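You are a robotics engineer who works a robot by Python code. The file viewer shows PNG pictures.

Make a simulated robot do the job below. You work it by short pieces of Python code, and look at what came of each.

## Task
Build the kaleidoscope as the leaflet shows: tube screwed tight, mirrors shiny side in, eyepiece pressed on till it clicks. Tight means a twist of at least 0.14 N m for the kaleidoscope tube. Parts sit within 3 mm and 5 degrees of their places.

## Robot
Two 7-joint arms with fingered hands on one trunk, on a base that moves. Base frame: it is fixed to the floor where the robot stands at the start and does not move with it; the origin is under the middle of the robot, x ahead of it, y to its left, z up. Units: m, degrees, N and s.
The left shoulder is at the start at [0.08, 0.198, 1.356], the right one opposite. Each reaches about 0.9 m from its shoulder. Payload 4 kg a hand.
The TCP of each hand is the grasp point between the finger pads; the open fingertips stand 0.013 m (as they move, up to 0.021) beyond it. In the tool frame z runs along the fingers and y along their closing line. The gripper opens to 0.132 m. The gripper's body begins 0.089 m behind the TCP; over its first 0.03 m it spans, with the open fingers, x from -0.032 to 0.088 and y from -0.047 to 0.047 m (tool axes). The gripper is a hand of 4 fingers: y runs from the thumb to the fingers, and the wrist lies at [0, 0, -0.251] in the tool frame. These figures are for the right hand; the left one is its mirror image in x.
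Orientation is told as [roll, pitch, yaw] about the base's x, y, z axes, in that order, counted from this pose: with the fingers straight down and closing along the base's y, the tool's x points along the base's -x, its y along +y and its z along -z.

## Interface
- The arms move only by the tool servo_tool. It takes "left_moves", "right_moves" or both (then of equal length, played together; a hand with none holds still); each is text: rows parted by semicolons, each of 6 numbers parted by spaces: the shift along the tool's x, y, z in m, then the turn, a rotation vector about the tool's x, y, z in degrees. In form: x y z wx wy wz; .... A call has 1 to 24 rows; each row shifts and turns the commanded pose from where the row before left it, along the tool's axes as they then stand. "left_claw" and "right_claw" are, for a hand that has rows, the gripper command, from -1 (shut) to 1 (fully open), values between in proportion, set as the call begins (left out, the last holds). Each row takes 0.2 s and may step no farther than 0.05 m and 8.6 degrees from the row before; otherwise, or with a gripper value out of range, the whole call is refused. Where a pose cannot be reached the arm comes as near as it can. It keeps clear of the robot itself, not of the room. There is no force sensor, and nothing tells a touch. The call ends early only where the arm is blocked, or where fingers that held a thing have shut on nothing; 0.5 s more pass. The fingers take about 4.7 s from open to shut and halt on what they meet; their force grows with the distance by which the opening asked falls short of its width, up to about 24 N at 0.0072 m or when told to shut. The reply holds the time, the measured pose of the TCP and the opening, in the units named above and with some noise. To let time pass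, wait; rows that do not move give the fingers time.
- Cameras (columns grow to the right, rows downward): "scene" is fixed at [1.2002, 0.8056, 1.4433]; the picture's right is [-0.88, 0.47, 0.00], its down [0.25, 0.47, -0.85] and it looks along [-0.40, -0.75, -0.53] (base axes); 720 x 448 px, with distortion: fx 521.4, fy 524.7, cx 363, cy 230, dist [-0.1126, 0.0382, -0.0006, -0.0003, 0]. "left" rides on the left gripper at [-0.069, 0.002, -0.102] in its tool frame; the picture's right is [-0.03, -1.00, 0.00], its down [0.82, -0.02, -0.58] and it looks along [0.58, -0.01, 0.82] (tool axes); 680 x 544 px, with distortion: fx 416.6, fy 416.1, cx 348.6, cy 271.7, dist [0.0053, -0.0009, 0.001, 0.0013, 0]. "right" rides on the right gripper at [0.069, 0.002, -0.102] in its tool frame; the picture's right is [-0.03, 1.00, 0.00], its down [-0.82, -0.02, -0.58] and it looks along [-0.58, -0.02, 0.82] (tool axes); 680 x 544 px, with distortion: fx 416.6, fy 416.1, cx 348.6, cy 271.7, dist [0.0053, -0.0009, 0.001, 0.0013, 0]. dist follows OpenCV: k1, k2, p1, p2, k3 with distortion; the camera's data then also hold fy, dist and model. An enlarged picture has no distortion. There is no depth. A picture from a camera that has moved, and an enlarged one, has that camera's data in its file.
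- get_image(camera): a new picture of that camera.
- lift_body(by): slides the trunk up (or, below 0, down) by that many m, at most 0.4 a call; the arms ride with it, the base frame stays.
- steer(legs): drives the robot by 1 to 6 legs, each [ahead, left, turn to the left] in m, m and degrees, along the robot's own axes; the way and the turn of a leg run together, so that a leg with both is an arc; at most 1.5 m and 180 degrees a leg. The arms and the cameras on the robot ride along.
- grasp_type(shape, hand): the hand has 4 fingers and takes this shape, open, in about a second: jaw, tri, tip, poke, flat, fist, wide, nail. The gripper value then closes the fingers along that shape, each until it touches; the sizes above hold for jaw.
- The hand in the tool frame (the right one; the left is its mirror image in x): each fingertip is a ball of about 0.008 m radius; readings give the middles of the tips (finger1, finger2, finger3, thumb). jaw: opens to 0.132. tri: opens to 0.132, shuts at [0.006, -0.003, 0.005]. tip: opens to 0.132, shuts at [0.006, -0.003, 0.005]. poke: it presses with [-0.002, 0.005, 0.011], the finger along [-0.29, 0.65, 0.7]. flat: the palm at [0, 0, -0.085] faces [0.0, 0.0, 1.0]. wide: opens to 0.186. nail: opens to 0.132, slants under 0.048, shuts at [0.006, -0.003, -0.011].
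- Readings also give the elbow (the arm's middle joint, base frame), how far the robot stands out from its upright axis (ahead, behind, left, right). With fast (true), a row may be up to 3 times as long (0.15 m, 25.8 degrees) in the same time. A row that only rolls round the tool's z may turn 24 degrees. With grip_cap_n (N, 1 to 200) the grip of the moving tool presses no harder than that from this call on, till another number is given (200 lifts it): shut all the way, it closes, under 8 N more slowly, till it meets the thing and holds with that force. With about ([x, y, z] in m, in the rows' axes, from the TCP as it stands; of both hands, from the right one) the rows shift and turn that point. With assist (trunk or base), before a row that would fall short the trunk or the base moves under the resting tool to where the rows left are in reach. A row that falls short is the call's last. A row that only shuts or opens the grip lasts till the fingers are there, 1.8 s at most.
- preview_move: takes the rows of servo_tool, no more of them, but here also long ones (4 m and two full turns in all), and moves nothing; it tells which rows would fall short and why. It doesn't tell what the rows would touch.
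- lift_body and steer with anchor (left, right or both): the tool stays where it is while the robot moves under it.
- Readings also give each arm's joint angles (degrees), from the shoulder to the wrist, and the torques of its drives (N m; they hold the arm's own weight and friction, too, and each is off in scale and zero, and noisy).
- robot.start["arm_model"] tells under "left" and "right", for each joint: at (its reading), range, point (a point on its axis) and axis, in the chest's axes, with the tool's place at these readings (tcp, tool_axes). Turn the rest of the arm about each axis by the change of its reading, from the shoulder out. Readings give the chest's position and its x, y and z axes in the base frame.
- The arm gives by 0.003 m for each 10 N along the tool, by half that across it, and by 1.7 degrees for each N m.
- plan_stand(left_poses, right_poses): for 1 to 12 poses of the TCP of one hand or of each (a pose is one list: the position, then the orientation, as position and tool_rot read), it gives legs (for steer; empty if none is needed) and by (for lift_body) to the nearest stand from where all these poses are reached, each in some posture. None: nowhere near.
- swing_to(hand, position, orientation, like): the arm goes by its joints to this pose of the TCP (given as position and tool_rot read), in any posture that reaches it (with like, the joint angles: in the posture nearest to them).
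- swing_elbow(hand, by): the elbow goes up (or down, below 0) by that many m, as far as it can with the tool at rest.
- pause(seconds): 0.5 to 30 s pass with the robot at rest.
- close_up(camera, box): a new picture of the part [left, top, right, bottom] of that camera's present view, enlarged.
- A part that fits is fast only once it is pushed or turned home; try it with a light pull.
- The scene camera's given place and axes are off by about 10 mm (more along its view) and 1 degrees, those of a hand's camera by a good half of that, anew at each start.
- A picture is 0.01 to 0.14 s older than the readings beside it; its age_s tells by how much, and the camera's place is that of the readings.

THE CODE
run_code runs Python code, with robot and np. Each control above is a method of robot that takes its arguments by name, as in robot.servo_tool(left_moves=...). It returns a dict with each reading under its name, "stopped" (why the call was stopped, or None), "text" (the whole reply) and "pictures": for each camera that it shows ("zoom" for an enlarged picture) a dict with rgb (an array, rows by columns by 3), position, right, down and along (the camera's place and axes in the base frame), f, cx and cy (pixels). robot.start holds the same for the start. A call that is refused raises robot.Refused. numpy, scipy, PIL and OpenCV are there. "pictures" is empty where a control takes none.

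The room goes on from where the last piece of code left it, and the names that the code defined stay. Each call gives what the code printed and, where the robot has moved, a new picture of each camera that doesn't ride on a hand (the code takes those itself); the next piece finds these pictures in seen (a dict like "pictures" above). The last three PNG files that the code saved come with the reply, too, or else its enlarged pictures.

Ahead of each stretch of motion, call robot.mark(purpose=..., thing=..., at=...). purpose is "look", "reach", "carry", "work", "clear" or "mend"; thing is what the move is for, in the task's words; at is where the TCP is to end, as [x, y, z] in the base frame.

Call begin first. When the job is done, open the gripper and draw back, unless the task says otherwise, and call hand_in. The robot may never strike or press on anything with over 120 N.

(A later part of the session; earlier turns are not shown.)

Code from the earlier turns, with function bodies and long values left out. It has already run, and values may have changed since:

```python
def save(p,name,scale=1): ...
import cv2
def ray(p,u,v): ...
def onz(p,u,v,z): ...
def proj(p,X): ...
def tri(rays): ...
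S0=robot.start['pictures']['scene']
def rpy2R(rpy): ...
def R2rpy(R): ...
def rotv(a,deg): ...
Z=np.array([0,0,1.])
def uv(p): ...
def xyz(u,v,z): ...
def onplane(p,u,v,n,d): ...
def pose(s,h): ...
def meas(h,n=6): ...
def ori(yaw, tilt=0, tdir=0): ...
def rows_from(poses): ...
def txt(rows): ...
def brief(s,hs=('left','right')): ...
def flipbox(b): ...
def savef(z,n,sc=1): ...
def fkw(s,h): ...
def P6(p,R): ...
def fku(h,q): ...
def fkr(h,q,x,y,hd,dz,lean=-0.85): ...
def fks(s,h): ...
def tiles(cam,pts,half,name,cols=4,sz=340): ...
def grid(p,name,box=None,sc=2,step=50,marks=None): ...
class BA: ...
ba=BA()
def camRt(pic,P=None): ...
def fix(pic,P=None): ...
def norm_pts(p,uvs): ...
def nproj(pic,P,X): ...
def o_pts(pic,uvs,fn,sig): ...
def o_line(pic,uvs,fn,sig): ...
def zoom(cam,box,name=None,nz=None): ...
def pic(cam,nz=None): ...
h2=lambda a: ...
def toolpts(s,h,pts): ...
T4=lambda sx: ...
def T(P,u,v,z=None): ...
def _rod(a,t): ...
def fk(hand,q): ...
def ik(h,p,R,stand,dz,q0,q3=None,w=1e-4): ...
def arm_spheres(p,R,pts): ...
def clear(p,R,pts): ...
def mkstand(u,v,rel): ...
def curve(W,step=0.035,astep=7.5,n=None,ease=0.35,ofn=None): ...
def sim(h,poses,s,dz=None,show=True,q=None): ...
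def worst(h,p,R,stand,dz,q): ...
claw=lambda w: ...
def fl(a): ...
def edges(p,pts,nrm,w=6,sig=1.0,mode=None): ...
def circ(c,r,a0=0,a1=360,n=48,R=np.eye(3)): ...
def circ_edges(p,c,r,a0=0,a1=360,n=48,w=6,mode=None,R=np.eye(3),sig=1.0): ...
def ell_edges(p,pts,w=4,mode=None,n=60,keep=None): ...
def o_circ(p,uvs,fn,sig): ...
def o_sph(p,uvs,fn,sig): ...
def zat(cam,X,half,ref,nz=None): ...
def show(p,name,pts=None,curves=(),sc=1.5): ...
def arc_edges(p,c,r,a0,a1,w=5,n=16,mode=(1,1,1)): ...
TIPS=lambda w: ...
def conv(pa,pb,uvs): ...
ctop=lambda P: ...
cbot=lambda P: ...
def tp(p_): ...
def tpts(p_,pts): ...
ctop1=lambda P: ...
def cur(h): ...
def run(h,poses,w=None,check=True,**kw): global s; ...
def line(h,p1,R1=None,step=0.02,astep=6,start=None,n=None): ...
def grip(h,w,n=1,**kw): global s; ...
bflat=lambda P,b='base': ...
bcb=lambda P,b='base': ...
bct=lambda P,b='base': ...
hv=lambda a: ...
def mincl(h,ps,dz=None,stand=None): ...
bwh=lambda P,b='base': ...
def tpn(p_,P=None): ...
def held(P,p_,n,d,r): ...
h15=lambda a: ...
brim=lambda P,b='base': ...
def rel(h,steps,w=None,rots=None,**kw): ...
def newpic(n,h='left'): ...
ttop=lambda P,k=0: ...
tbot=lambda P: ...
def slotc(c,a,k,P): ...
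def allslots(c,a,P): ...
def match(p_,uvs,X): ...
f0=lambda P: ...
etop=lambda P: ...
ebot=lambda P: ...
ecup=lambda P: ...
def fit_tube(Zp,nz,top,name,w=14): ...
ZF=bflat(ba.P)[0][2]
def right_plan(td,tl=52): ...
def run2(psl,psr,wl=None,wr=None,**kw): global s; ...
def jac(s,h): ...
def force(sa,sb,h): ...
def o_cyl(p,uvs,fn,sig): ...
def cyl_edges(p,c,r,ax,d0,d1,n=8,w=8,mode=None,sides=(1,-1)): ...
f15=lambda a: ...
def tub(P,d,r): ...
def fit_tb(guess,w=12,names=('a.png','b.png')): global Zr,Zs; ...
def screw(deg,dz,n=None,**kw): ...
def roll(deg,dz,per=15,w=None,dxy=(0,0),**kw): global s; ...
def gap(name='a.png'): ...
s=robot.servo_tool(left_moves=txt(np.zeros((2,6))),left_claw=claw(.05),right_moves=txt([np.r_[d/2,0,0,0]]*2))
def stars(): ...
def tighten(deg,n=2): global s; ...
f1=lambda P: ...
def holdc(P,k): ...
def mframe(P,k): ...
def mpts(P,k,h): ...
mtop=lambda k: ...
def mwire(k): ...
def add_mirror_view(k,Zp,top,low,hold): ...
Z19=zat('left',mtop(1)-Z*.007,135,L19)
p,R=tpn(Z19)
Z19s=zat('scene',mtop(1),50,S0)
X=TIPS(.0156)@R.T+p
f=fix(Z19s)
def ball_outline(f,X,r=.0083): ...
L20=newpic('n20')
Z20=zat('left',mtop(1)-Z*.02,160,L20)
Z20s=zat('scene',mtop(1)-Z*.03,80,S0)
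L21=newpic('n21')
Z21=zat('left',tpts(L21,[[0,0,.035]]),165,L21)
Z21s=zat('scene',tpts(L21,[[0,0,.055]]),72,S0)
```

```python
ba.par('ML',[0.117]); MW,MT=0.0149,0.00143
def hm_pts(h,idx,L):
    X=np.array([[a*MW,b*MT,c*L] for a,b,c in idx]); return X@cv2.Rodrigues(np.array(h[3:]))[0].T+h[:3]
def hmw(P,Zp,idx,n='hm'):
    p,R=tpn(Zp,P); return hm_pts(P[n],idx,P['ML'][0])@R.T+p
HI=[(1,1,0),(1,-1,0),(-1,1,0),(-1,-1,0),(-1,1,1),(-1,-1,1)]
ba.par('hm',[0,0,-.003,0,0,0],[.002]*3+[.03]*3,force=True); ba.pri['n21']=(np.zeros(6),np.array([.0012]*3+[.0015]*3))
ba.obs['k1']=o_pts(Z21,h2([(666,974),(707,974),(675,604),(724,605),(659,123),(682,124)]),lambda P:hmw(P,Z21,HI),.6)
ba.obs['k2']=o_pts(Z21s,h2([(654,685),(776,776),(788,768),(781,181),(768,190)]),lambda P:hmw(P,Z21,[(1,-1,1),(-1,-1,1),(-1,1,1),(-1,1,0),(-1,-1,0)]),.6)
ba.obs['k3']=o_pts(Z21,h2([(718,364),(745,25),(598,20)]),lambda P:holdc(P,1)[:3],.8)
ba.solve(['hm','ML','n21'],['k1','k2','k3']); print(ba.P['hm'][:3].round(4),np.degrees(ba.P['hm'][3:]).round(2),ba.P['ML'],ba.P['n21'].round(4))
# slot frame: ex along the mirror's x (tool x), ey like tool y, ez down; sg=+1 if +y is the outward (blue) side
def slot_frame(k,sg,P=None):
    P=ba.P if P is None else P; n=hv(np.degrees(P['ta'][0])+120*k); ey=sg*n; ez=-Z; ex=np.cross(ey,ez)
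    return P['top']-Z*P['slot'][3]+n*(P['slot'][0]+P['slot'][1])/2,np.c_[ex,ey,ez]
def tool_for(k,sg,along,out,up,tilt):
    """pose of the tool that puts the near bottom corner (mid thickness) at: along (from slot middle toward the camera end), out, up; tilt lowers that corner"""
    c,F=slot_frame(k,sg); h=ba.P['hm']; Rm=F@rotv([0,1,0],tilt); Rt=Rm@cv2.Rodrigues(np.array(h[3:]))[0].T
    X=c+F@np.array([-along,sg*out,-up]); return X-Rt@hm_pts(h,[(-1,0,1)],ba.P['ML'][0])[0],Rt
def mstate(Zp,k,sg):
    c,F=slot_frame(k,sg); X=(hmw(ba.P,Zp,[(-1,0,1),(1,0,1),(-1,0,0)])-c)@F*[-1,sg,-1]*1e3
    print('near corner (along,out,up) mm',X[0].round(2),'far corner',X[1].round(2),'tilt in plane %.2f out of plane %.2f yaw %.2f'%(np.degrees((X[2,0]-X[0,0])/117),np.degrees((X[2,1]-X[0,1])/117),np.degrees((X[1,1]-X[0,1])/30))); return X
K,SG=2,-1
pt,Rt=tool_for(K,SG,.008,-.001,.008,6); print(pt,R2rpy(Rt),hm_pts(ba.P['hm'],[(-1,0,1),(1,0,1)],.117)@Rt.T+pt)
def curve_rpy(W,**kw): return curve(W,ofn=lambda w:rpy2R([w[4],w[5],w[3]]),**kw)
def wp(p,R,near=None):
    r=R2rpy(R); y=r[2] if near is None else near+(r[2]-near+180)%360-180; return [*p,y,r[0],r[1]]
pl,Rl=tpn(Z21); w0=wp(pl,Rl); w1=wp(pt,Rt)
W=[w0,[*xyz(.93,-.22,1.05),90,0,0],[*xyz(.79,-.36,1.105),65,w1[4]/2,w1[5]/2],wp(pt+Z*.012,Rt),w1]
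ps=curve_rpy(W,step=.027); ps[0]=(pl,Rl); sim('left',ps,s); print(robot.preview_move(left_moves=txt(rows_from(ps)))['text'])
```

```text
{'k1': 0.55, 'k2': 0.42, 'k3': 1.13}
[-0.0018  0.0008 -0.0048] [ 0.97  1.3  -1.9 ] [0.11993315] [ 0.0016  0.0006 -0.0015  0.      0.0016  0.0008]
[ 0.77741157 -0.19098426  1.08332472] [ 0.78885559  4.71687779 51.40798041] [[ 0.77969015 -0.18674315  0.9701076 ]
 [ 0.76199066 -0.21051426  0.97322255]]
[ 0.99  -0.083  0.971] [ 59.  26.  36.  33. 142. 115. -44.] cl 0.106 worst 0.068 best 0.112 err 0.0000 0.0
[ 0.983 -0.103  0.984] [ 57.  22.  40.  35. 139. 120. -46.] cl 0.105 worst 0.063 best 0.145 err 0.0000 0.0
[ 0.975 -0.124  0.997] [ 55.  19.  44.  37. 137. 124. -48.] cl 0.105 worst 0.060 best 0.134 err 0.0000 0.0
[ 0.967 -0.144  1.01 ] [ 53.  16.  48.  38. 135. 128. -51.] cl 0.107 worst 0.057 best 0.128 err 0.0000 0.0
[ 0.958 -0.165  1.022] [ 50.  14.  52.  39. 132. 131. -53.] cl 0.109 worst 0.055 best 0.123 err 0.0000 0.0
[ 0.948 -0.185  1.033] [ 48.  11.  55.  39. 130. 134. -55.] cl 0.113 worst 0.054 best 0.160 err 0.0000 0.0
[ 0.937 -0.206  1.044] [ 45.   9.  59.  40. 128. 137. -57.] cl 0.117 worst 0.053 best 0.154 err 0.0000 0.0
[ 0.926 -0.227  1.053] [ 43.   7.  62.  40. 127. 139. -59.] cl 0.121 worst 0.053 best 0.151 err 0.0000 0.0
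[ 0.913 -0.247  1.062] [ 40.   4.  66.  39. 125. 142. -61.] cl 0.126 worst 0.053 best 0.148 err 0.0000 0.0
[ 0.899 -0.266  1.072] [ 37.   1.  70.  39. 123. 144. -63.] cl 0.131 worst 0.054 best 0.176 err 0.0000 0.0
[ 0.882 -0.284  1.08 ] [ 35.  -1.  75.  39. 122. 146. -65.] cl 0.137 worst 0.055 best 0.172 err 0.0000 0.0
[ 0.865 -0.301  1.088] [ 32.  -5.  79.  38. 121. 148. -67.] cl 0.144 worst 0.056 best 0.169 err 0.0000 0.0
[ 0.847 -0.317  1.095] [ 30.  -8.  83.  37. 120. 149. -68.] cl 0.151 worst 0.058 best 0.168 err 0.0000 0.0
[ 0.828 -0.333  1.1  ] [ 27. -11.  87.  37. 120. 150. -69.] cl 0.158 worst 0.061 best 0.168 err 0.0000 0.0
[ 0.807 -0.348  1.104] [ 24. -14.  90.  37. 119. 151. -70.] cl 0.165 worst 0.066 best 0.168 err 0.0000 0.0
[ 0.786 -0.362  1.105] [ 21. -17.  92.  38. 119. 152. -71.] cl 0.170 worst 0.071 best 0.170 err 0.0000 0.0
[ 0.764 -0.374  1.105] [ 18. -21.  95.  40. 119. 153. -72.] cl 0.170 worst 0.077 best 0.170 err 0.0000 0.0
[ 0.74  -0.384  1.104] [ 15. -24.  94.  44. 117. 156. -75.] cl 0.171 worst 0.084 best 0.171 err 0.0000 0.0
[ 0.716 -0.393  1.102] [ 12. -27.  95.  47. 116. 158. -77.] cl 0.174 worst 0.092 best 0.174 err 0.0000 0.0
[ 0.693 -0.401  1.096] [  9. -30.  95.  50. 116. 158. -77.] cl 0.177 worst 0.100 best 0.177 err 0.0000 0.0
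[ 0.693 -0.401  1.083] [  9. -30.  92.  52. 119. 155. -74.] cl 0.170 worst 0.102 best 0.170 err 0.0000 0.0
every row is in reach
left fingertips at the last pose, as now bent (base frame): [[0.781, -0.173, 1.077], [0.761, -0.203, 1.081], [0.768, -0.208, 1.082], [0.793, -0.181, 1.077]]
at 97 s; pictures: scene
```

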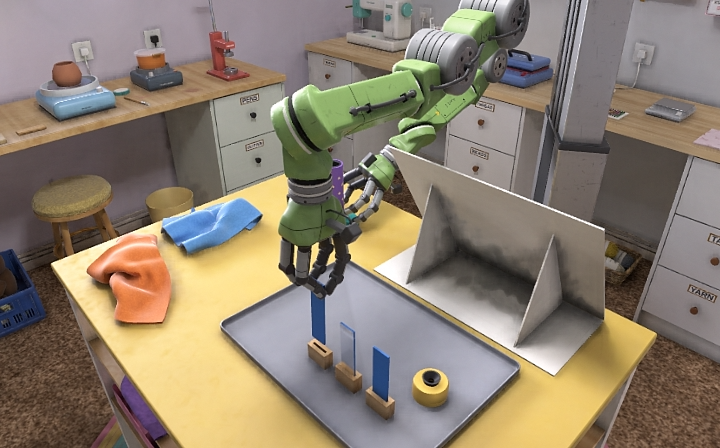

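```python
run('left',ps); print(s['left_fingertips'])
NP=[30]
def look(k,sg,marks=True):
    global Lk,Zb_,Zt_,Zs_
    NP[0]+=1; n='n%d'%NP[0]; ba.par(n,np.zeros(6),[.0012]*3+[.0015]*3); Lk=pic('left',n); c,F=slot_frame(k,sg)
    Zb_=zat('left',(c+ba.P['top'])/2,62,Lk); Zt_=zat('left',tpts(Lk,[[-.002,0,-.004]]),85,Lk); Zs_=zat('scene',ba.P['top']+Z*.006,24,S0)
    for z_,nm,sc in ((Zb_,'a.png',2),(Zt_,'c.png',1),(Zs_,'b.png',2)):
        q=dict(z_); q['rgb']=(255*(z_['rgb']/255.)**0.65).astype(np.uint8); show(q,nm,sc=sc)
look(K,SG)
```

```text
t 101.6 stopped None robot [0.2795, -0.1035, -38.1] chest [0.2786, -0.1023, 1.4356]
left [0.7767, -0.193, 1.0835] [0.8, 4.9, 51.7] w 0.0 q [9.5, -28.8, 89.7, 54.3, 116.0, 158.5, -76.5] tau [-0.99, 8.5, 11.83, 6.7, -0.04, 0.14, 0.16] elb [0.5401, -0.0371, 1.2336]
at [ 0.7763 -0.1921  1.0824] err mm [-1.2 -1.1 -0.9] deg [-0.2   0.04  0.26] leaflet clearance 0.171
[[-0.0183, 0.0071, 0.005], [0.0185, 0.0043, 0.0042], [0.0171, -0.0052, 0.0032], [-0.0177, -0.0062, 0.0049]]
at 102 s; pictures: scene, a.png, c.png, b.png
```

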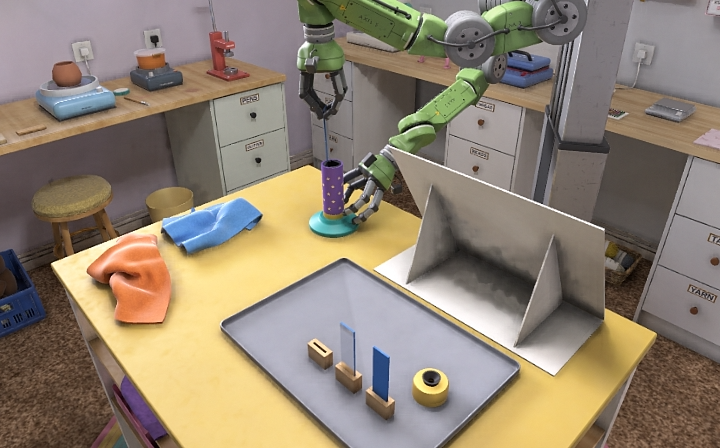

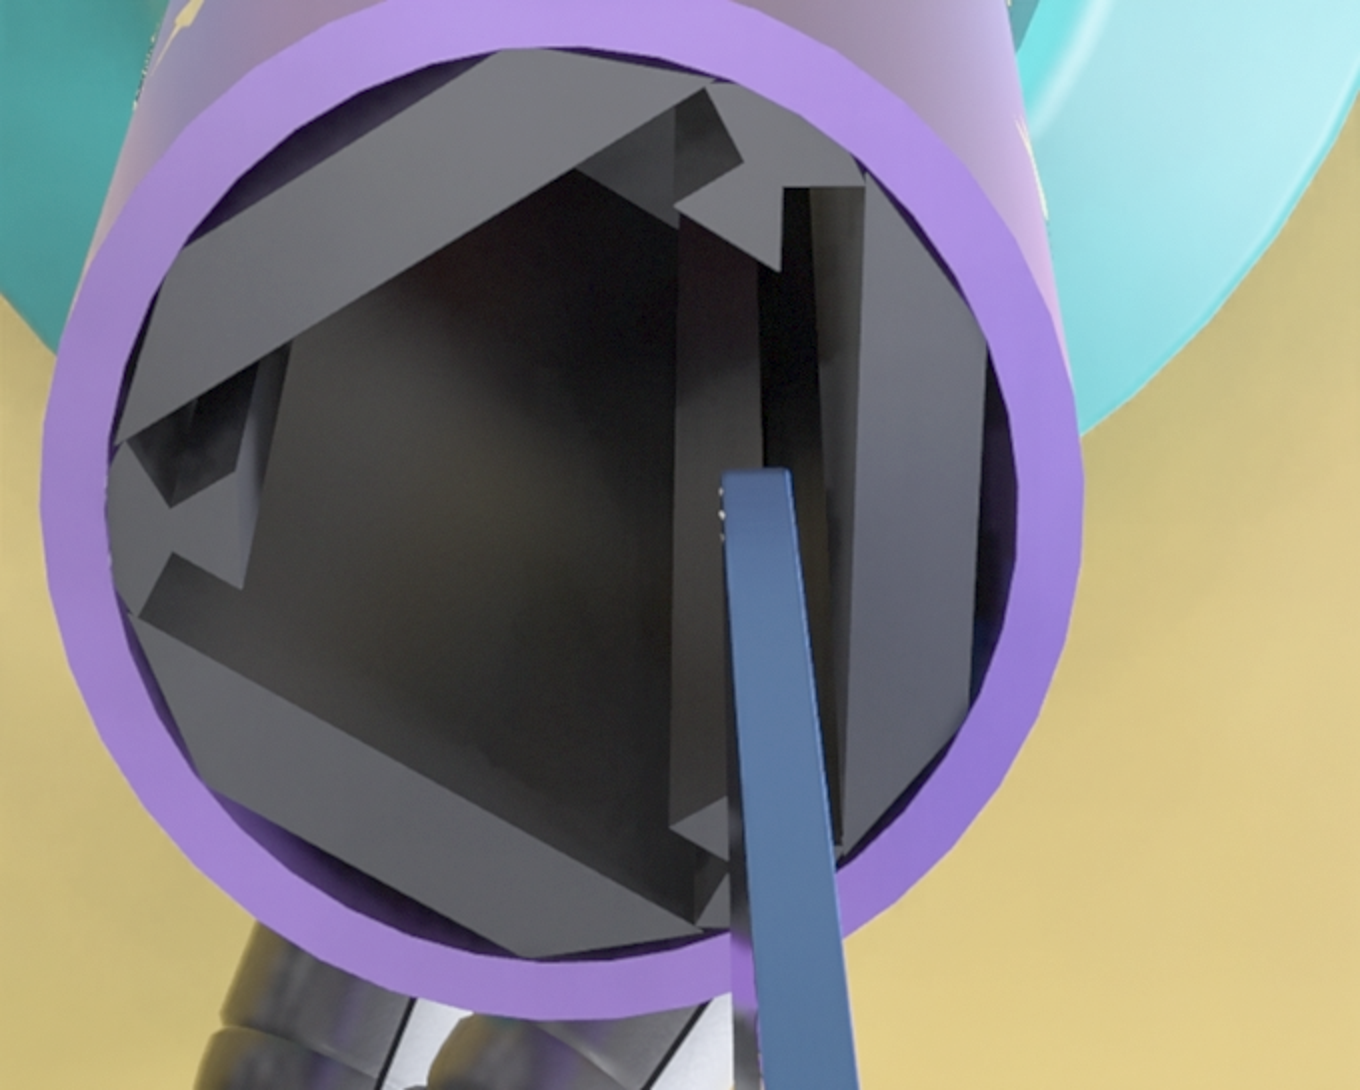

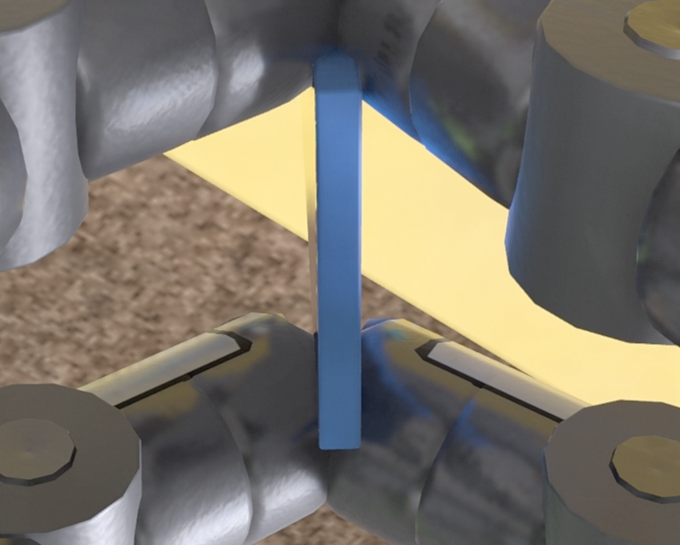

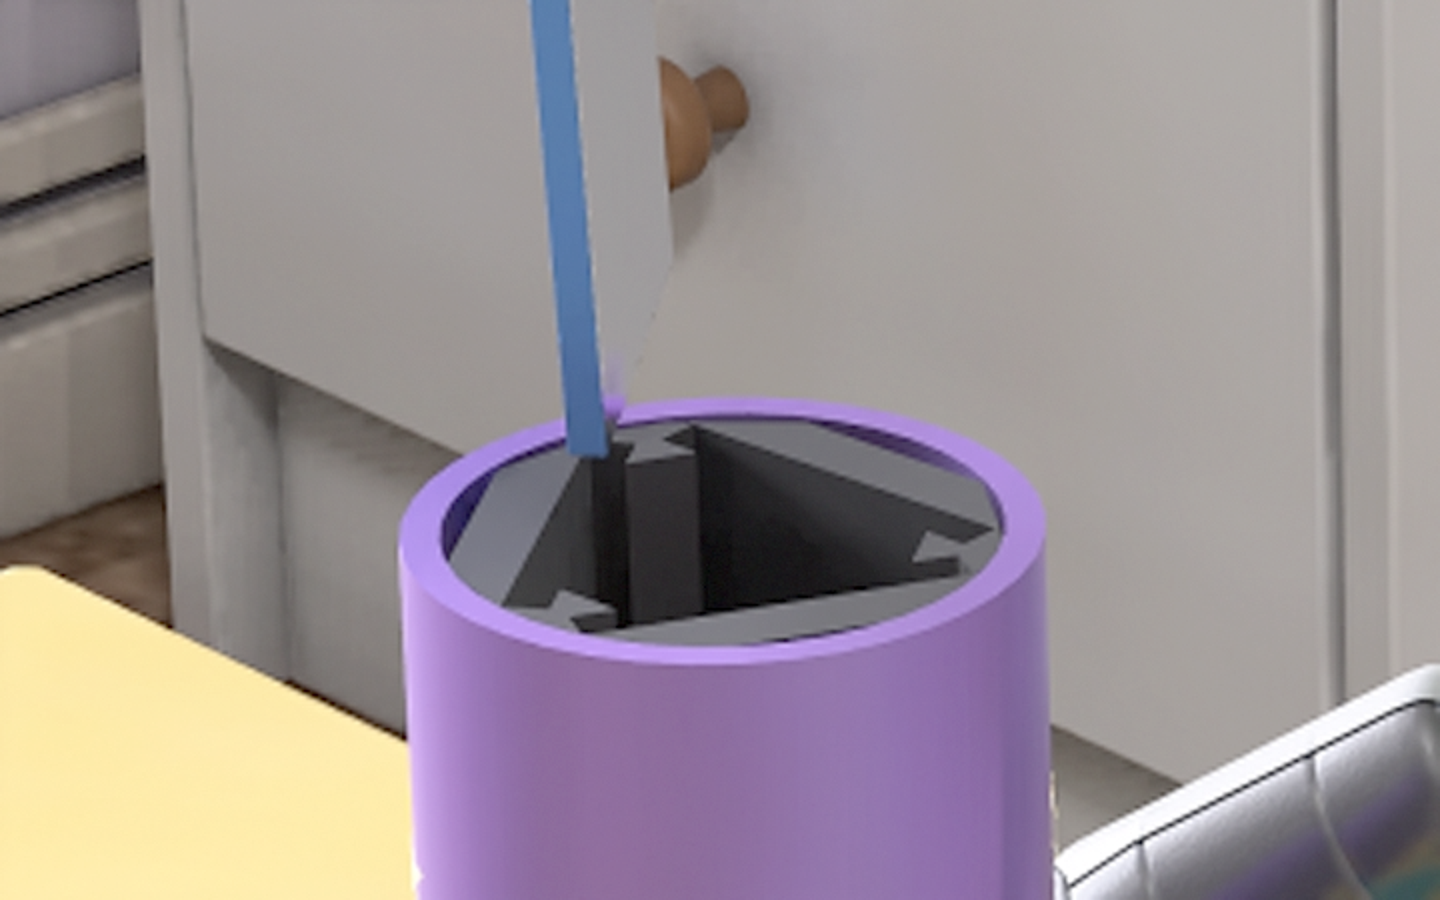

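```python
def fit_state(k,sg,slots,hb,hl,ht,htl,sp,sl=(),rim=(0,360)):
    n=Lk['nz']; ob=[]
    def add(nm,f): ba.obs[nm]=f; ob.append(nm)
    ba.pri['hm']=(ba.P['hm'].copy(),np.array([.002]*3+[.03]*3))
    for w_ in (10,3):
        e=circ_edges(Zs_,ba.P['top'],.0214,*rim,w=w_,mode=(0,0,1)); ba.obs['q0']=o_circ(Zs_,e,lambda P:(P['top'],.0214),.7); ba.solve(['top'],['q0'],verbose=False)
    ob.append('q0')
    q=h2(slots); pr_=proj(fix(Zb_),f1(ba.P)); best=min((sum(np.linalg.norm(pr_+q[0]-pr_[j]-u_,axis=1).min() for u_ in q),j) for j in range(12))[1]
    ii=[int(np.argmin(np.linalg.norm(pr_+q[0]-pr_[best]-u_,axis=1))) for u_ in q]
    add('q1',o_pts(Zb_,q,lambda P:f1(P)[ii],1))
    for j,(Zp,pts,cv) in enumerate(((Zb_,hb,h2),(Zt_,ht,np.array),(Zs_,sp,h2))):
        if pts: add('qp%d'%j,o_pts(Zp,cv([a for a,b in pts]),(lambda P,pts=pts:hmw(P,Lk,[b for a,b in pts])),.8))
    for j,(Zp,ls,cv) in enumerate(((Zb_,hl,h2),(Zs_,sl,h2))):
        for i,(a,b) in enumerate(ls): add('ql%d%d'%(j,i),o_line(Zp,cv([a]),(lambda P,b=b:hmw(P,Lk,[(*b,0),(*b,1)])),.8))
    for i,(a,b) in enumerate(htl): add('qt%d'%i,o_line(Zt_,np.array([a]),(lambda P,b=b:hmw(P,Lk,[(-1,b,0),(1,b,0)])),.8))
    ba.solve(['hm','top','ta',n],ob); print('hm',ba.P['hm'][:3].round(4),np.degrees(ba.P['hm'][3:]).round(2),'top',ba.P['top'].round(4),np.degrees(ba.P['ta']).round(2),ba.P[n].round(4))
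    return mstate(Lk,k,sg)
ba.pri['top']=(np.r_[ba.P['top'][:2],ZF+.1301],np.array([.003,.003,.0005]))
X=fit_state(K,SG,[(864,186),(783,186),(706,88),(744,161),(127,441),(171,508),(172,551),(139,617),(695,924),(842,838)],
  [((722,468),(-1,1,1)),((791,467),(-1,-1,1))],[((760,1088),(-1,1)),((859,1088),(-1,-1)),((733,1050),(1,1))],
  [((319,449),(1,1,0)),((361,449),(1,-1,0))],[((316,120),1),((362,120),-1)],
  [((570,456),(-1,-1,1)),((608,459),(-1,1,1)),((673,258),(1,1,1))],[((531,5),(-1,-1)),((570,5),(-1,1)),((659,60),(1,1))])
```

```text
{'q0': 0.2, 'q1': 0.86, 'qp0': 1.48, 'qp1': 1.42, 'qp2': 1.15, 'ql00': 3.46, 'ql01': 0.22, 'ql02': 0.13, 'ql10': 0.41, 'ql11': 0.25, 'ql12': 0.92, 'qt0': 0.26, 'qt1': 1.38}
hm [-0.0016  0.0002 -0.0049] [ 0.06  1.18 -3.87] top [ 0.7662 -0.1867  0.9583] [83.48] [-0.0003 -0.0003 -0.0002 -0.0012  0.0002  0.0004]
near corner (along,out,up) mm [ 5.92 -3.04  8.5 ] far corner [-23.69  -1.96  11.66] tilt in plane 6.27 out of plane 0.78 yaw 2.05
at 102 s; pictures: none, as the robot has not moved
```

```python
def go_slot(k,sg,states,**kw):
    ps=[tpn(Lk)]+[tool_for(k,sg,a*1e-3,o*1e-3,u_*1e-3,t) for a,o,u_,t in states]; return run('left',ps,**kw)
sl_free=s
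go_slot(K,SG,[(8.5,-1.4,5.5,6),(9.5,-.9,2,6),(9.5,-.9,0,6),(9.5,-.9,-1.1,6)])
look(K,SG)
```

```text
t 103.4 stopped None robot [0.2795, -0.1035, -38.1] chest [0.2785, -0.1023, 1.4356]
left [0.7783, -0.1902, 1.0746] [-0.2, 4.6, 49.5] w 0.0 q [9.9, -28.7, 86.5, 57.3, 118.4, 155.8, -76.6] tau [-1.77, 8.52, 11.61, 6.51, -0.05, 0.1, 0.2] elb [0.5329, -0.0329, 1.2222]
at [ 0.7792 -0.1893  1.0742] err mm [ 1.  -0.1  1.3] deg [ 0.01 -0.07 -0.02] leaflet clearance 0.164
at 103 s; pictures: scene, a.png, c.png, b.png
```

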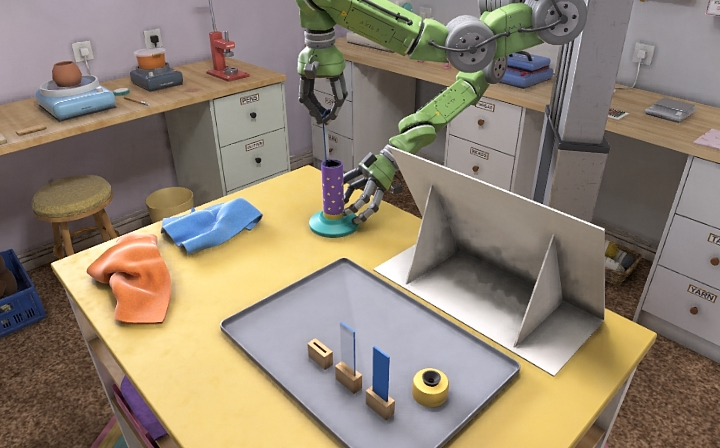

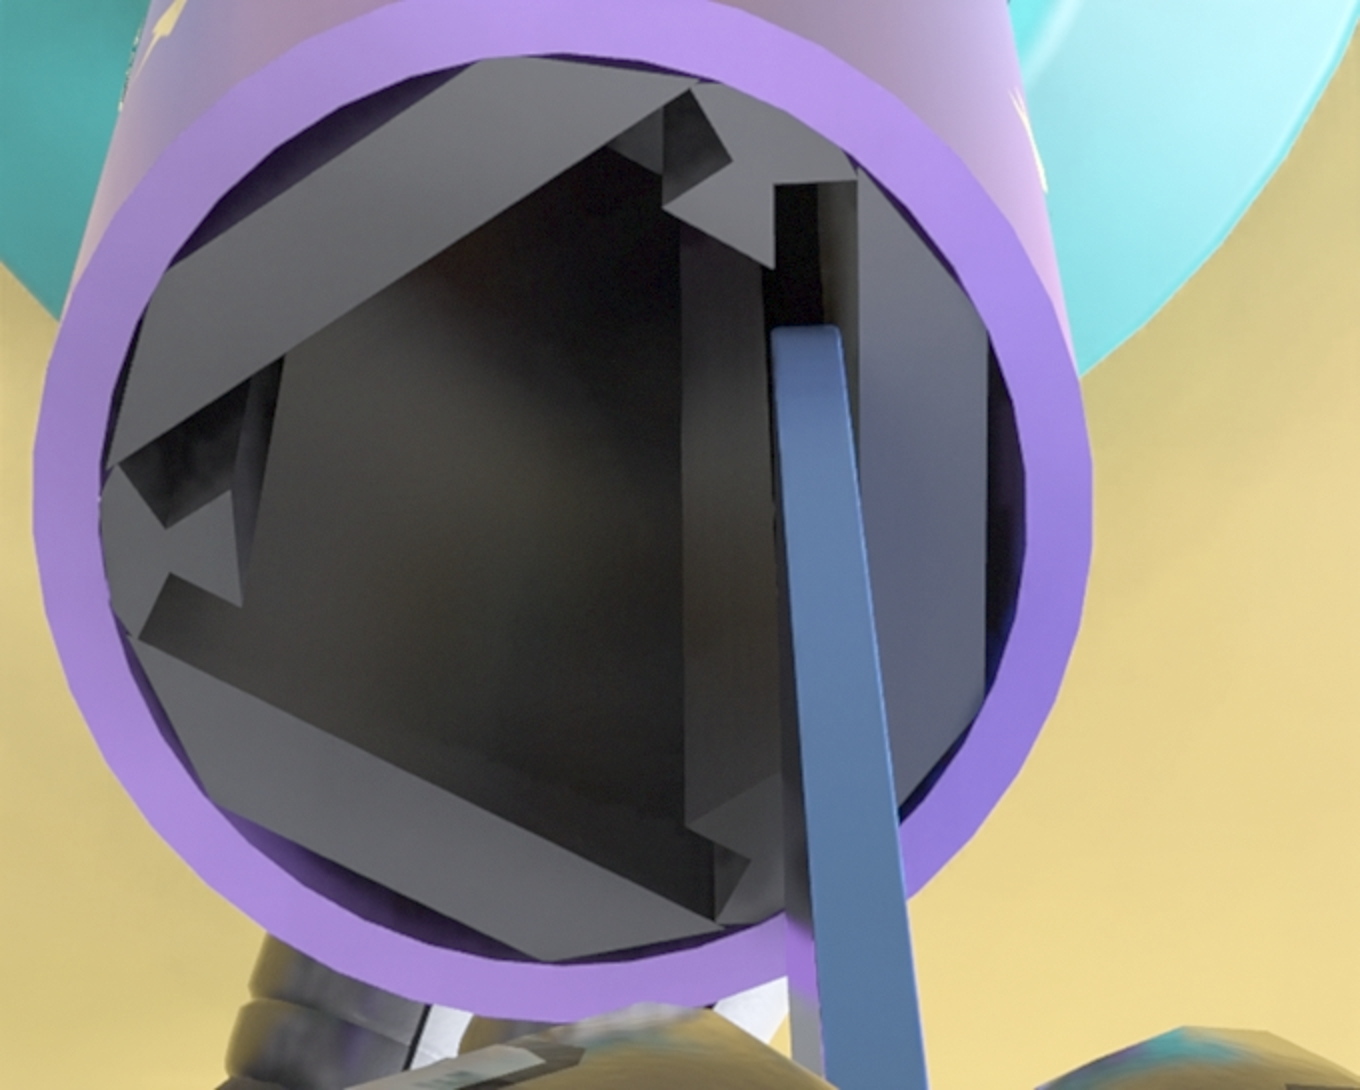

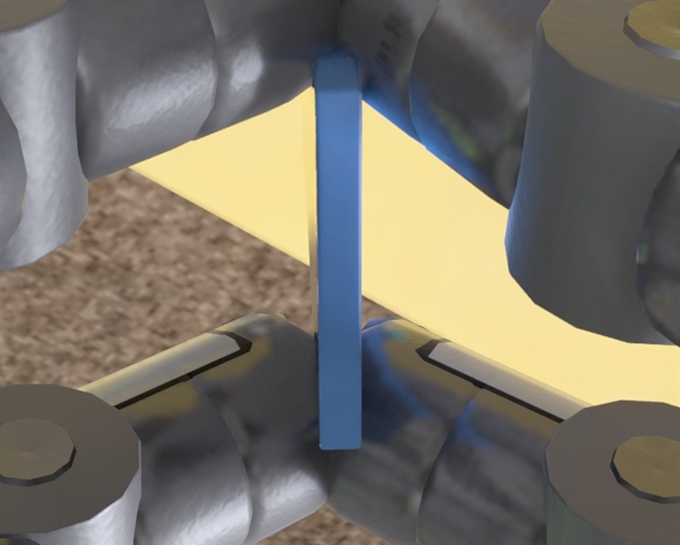

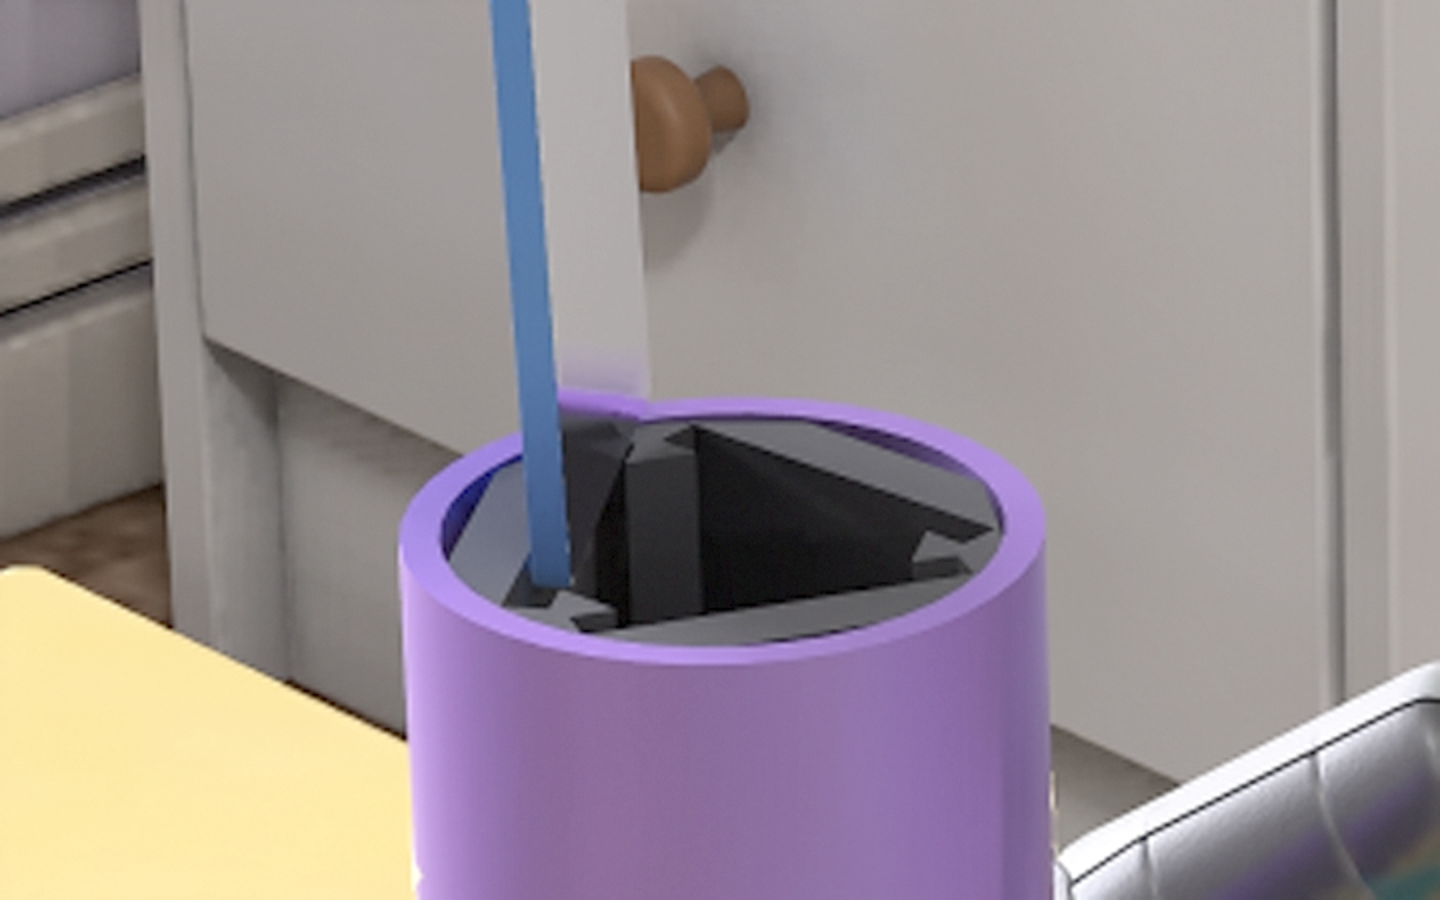

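```python
MT=0.0015
X=fit_state(K,SG,[(857,181),(775,184),(692,89),(733,160),(119,463),(165,528),(170,572),(139,639),(716,920),(751,859)],
  [((771,326),(-1,1,1)),((839,324),(-1,-1,1))],[((822,1040),(-1,1)),((929,1088),(-1,-1)),((790,1020),(1,1))],
  [((319,449),(1,1,0)),((361,449),(1,-1,0))],[((316,120),1),((362,120),-1)],
  [((533,585),(-1,-1,1)),((571,587),(-1,1,1))],[((489,5),(-1,-1)),((528,5),(-1,1)),((630,65),(1,1)),((651,380),(1,1))])
```

```text
{'q0': 0.2, 'q1': 0.4, 'qp0': 0.4, 'qp1': 0.76, 'qp2': 0.27, 'ql00': 0.51, 'ql01': 0.49, 'ql02': 0.34, 'ql10': 0.62, 'ql11': 1.0, 'ql12': 0.0, 'ql13': 0.03, 'qt0': 0.81, 'qt1': 0.03}
hm [-0.0012  0.0002 -0.0044] [-0.02  1.12 -3.91] top [ 0.7665 -0.1862  0.9586] [83.39] [-0.0003 -0.0002  0.0007 -0.0007 -0.0012 -0.0006]
near corner (along,out,up) mm [ 8.81 -0.56 -1.12] far corner [-20.83  -0.51   1.96] tilt in plane 6.06 out of plane 0.10 yaw 0.08
at 103 s; pictures: none, as the robot has not moved
```

```python
ENTER=[(9.8,.6,-1.2,6),(12.7,.6,-1.3,6),(15.5,.6,-1.5,5.6),(15.6,.5,-2.5,4.5),(15.5,.4,-4,3),(15.2,.2,-7,1.3),(14.9,0,-12,0)]
sl_free=s; go_slot(K,SG,ENTER); print(force(sl_free,s,'left'))
look(K,SG)
```

```text
t 105.2 stopped None robot [0.2795, -0.1035, -38.1] chest [0.2785, -0.1025, 1.4356]
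left [0.7741, -0.1928, 1.0617] [0.3, -1.3, 49.2] w 0.0 q [5.2, -29.1, 83.6, 59.8, 114.9, 152.2, -72.1] tau [-0.81, 8.21, 11.61, 6.9, -0.2, -0.08, 0.16] elb [0.5278, -0.0395, 1.2144]
at [ 0.7761 -0.1937  1.0614] err mm [ 0.7  0.5 -0.2] deg [ 0.26  0.09 -0.41] leaflet clearance 0.166
[0.1 1.2 0.6]
at 105 s; pictures: scene, a.png, c.png, b.png
```

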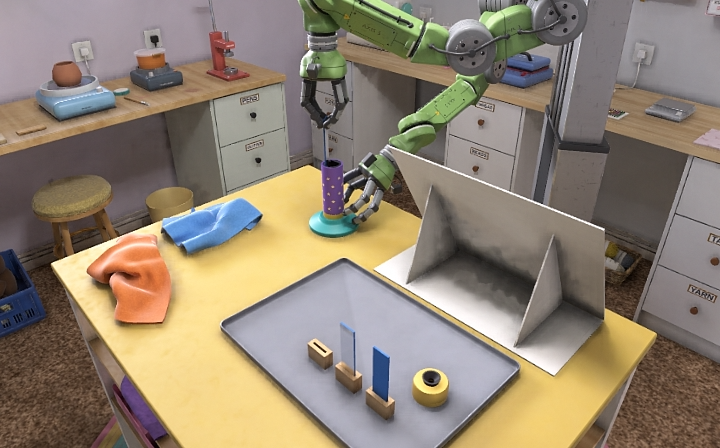

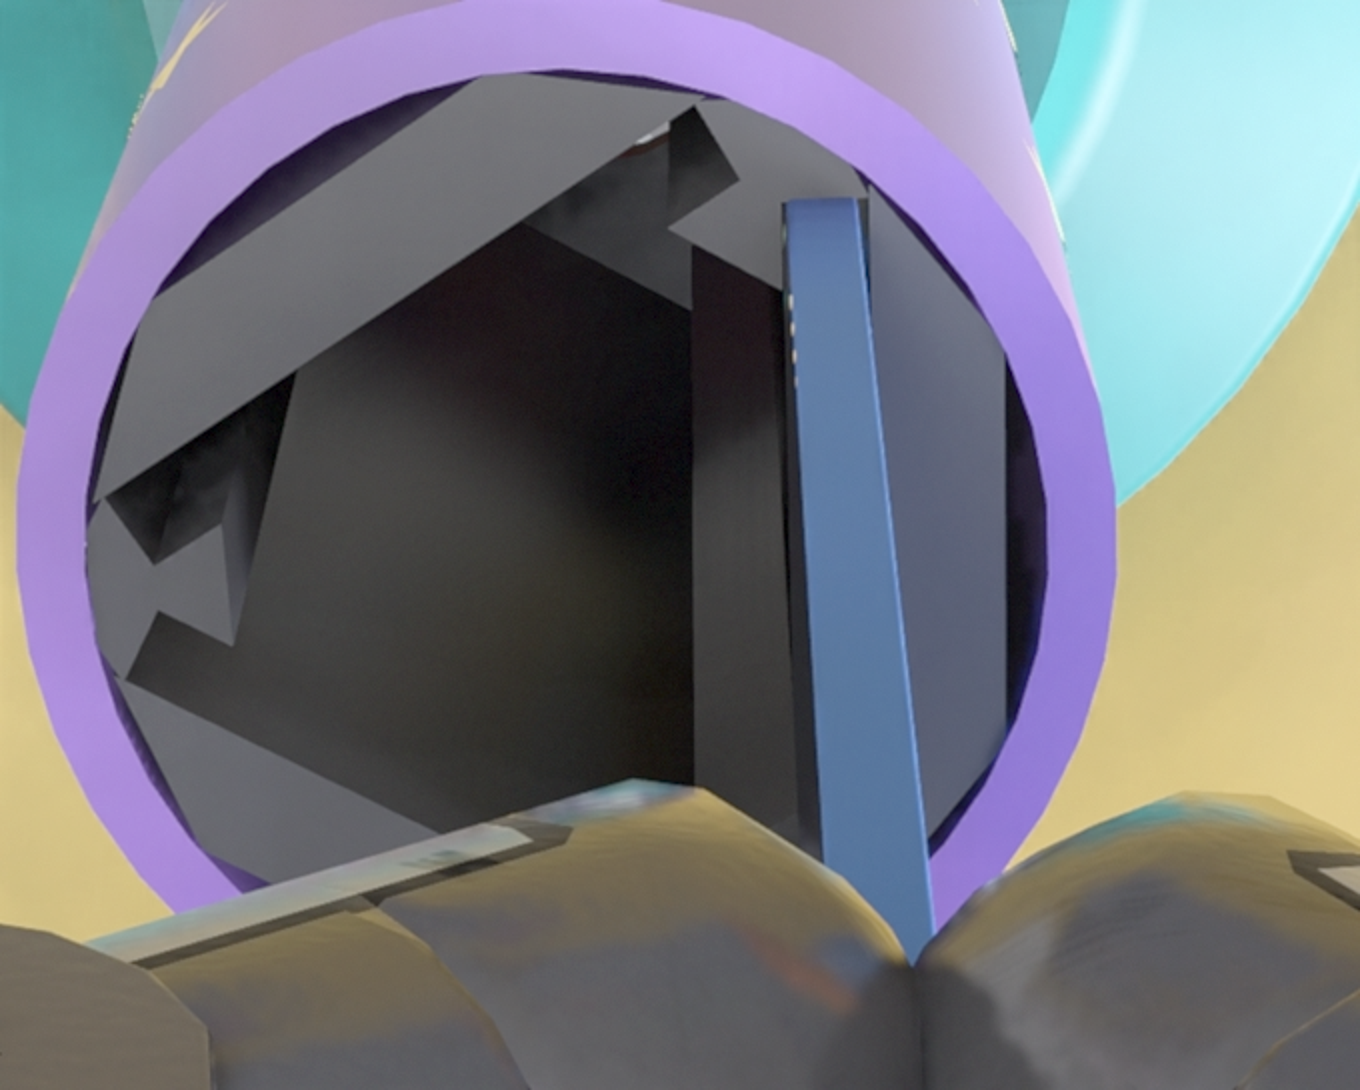

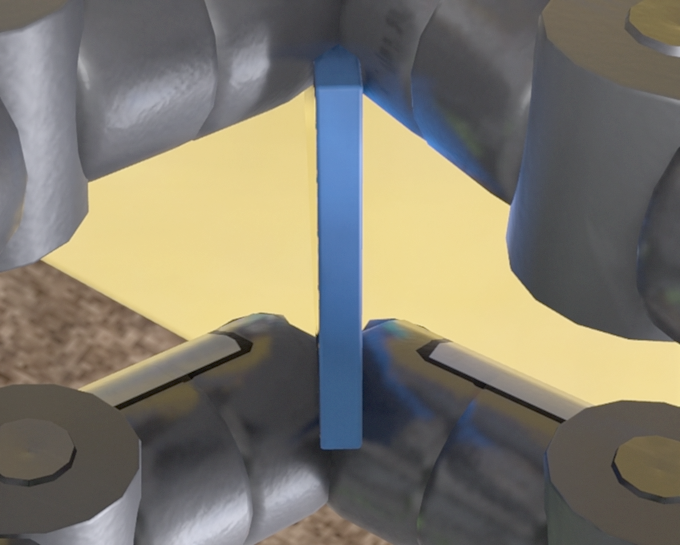

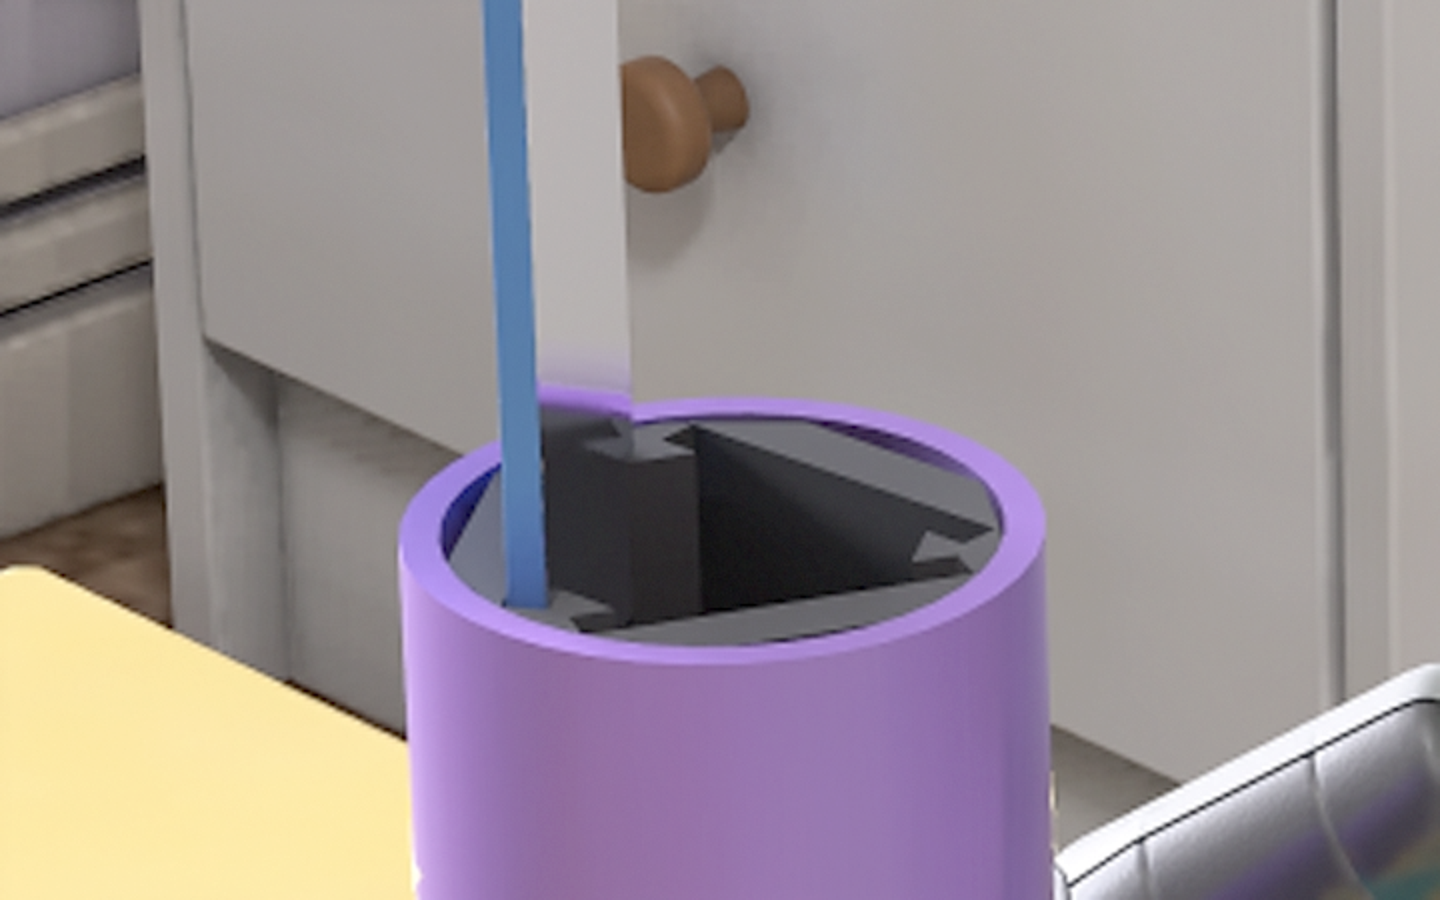

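```python
rel('left',[[0,0,-.005]]+[[0,0,-.009]]*8+[[0,0,-.005]]); F=force(sl_free,s,'left'); print(F,s['left_fingertips'])
Zq=zat('scene',ba.P['top']+Z*.01,36,S0); show(Zq,'b.png',None,[circ(ba.P['top'],.0245)]); Lq=pic('left'); show(zat('left',ba.P['top'],170,Lq),'a.png')
```

```text
t 107.5 stopped None robot [0.2796, -0.1035, -38.1] chest [0.2796, -0.1024, 1.4368]
left [0.7737, -0.1942, 0.9792] [0.2, -1.3, 49.1] w 0.0 q [5.0, -25.6, 66.8, 64.8, 128.7, 134.4, -58.0] tau [-1.35, 6.79, 10.54, 6.93, -0.14, 0.11, 0.18] elb [0.5133, -0.0328, 1.1774]
at [ 0.775  -0.1954  0.979 ] err mm [-1.1 -1.6 -0.4] deg [-0.01 -0.13  0.01] leaflet clearance 0.133
[-0.8  1.3 -0.4] [[-0.0183, 0.0071, 0.005], [0.0185, 0.0043, 0.0042], [0.0179, -0.0063, 0.0029], [-0.0177, -0.0062, 0.0049]]
at 108 s; pictures: scene, b.png, a.png
```

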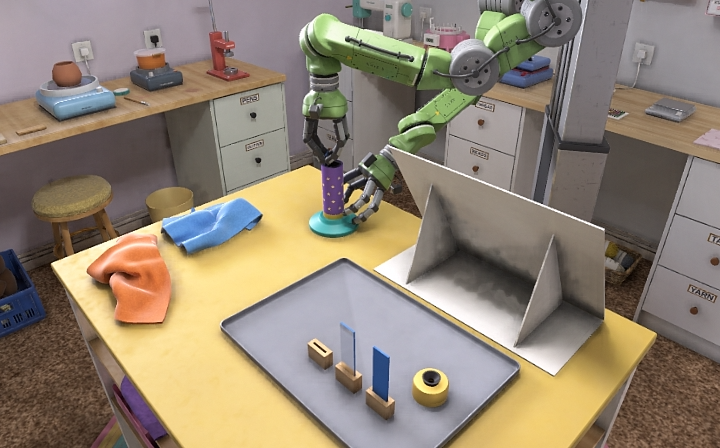

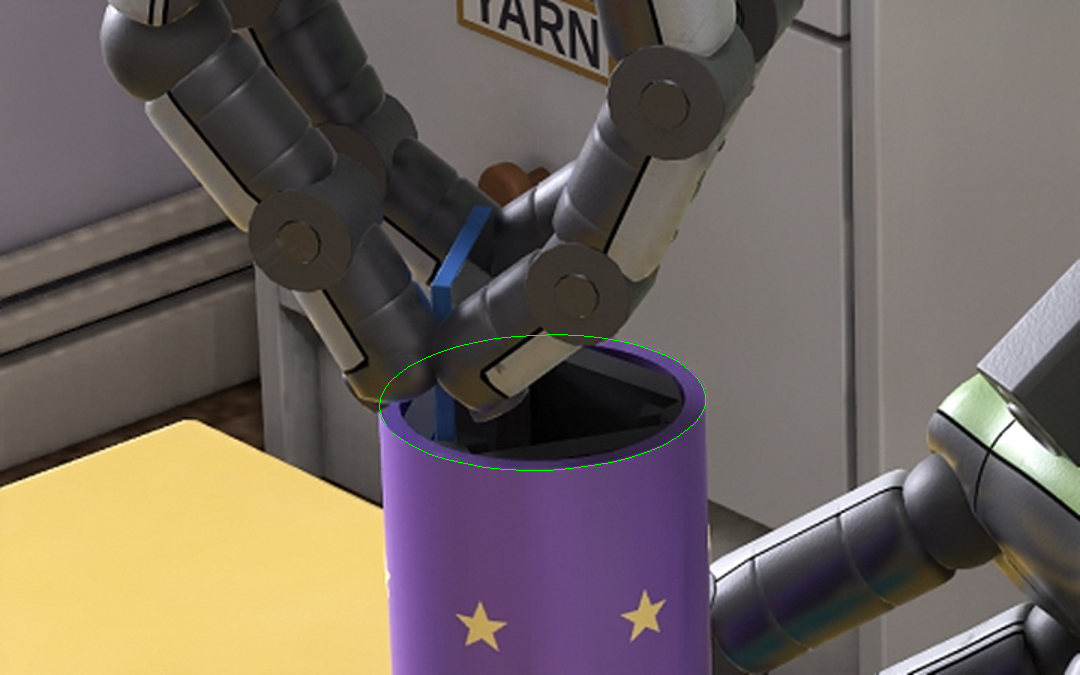

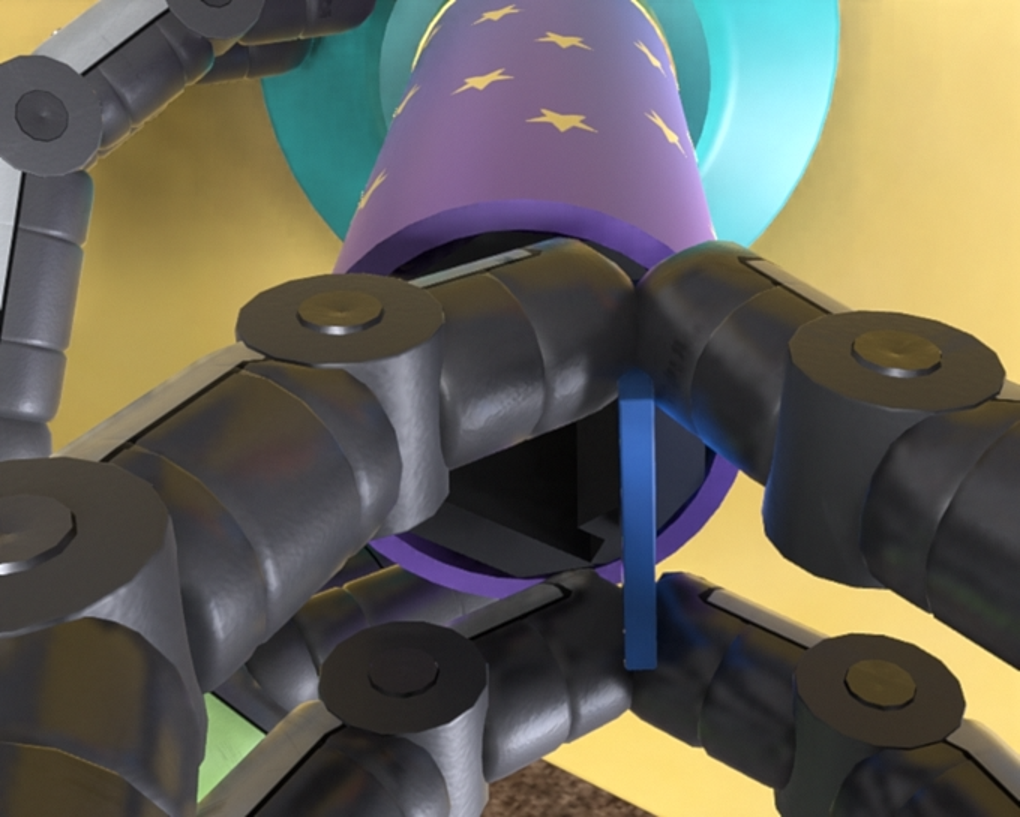

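```python
rel('left',[[0,.0005,-.0045]])
robot.mark(purpose='clear',thing='mirror',at=fl(cur('left')[0]))
grip('left',0.018)
def seated(k,h):
    c,F=slot_frame(k,1); X=np.array([[a*MW,b*MT,0] for a,b in ((1,1),(1,-1),(-1,-1),(-1,1),(1,1))])@F.T+c; return X+Z*(h+.0005)
Zq=zat('scene',ba.P['top']+Z*.01,36,S0); show(Zq,'b.png',None,[circ(ba.P['top'],.0245),seated(2,.010)]); Lq=pic('left'); show(zat('left',ba.P['top'],170,Lq),'a.png')
```

```text
t 108.2 stopped None robot [0.2795, -0.1035, -38.1] chest [0.2795, -0.1023, 1.4368]
left [0.775, -0.1947, 0.9746] [0.1, -1.2, 49.1] w 0.0 q [5.0, -25.3, 65.8, 64.9, 129.3, 133.4, -57.2] tau [-1.81, 7.17, 10.42, 6.71, -0.12, 0.13, 0.19] elb [0.5165, -0.0321, 1.1735]
at [ 0.7748 -0.1948  0.9745] err mm [-0.2  0.1  0. ] deg [-0.02  0.01 -0.08] leaflet clearance 0.131
t 109.4 stopped None robot [0.2795, -0.1035, -38.1] chest [0.2794, -0.1022, 1.4368]
left [0.7755, -0.1946, 0.9747] [0.1, -1.2, 49.1] w 0.0178 q [5.0, -25.2, 65.7, 64.8, 129.3, 133.4, -57.3] tau [-1.38, 7.66, 11.06, 6.68, -0.25, 0.13, 0.14] elb [0.516, -0.0296, 1.1743]
[[-0.0177, 0.0168, 0.005], [0.0178, 0.0157, 0.0053], [0.0176, -0.0178, 0.0058], [-0.0192, -0.0171, 0.0048]]
at 109 s; pictures: scene, b.png, a.png
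```

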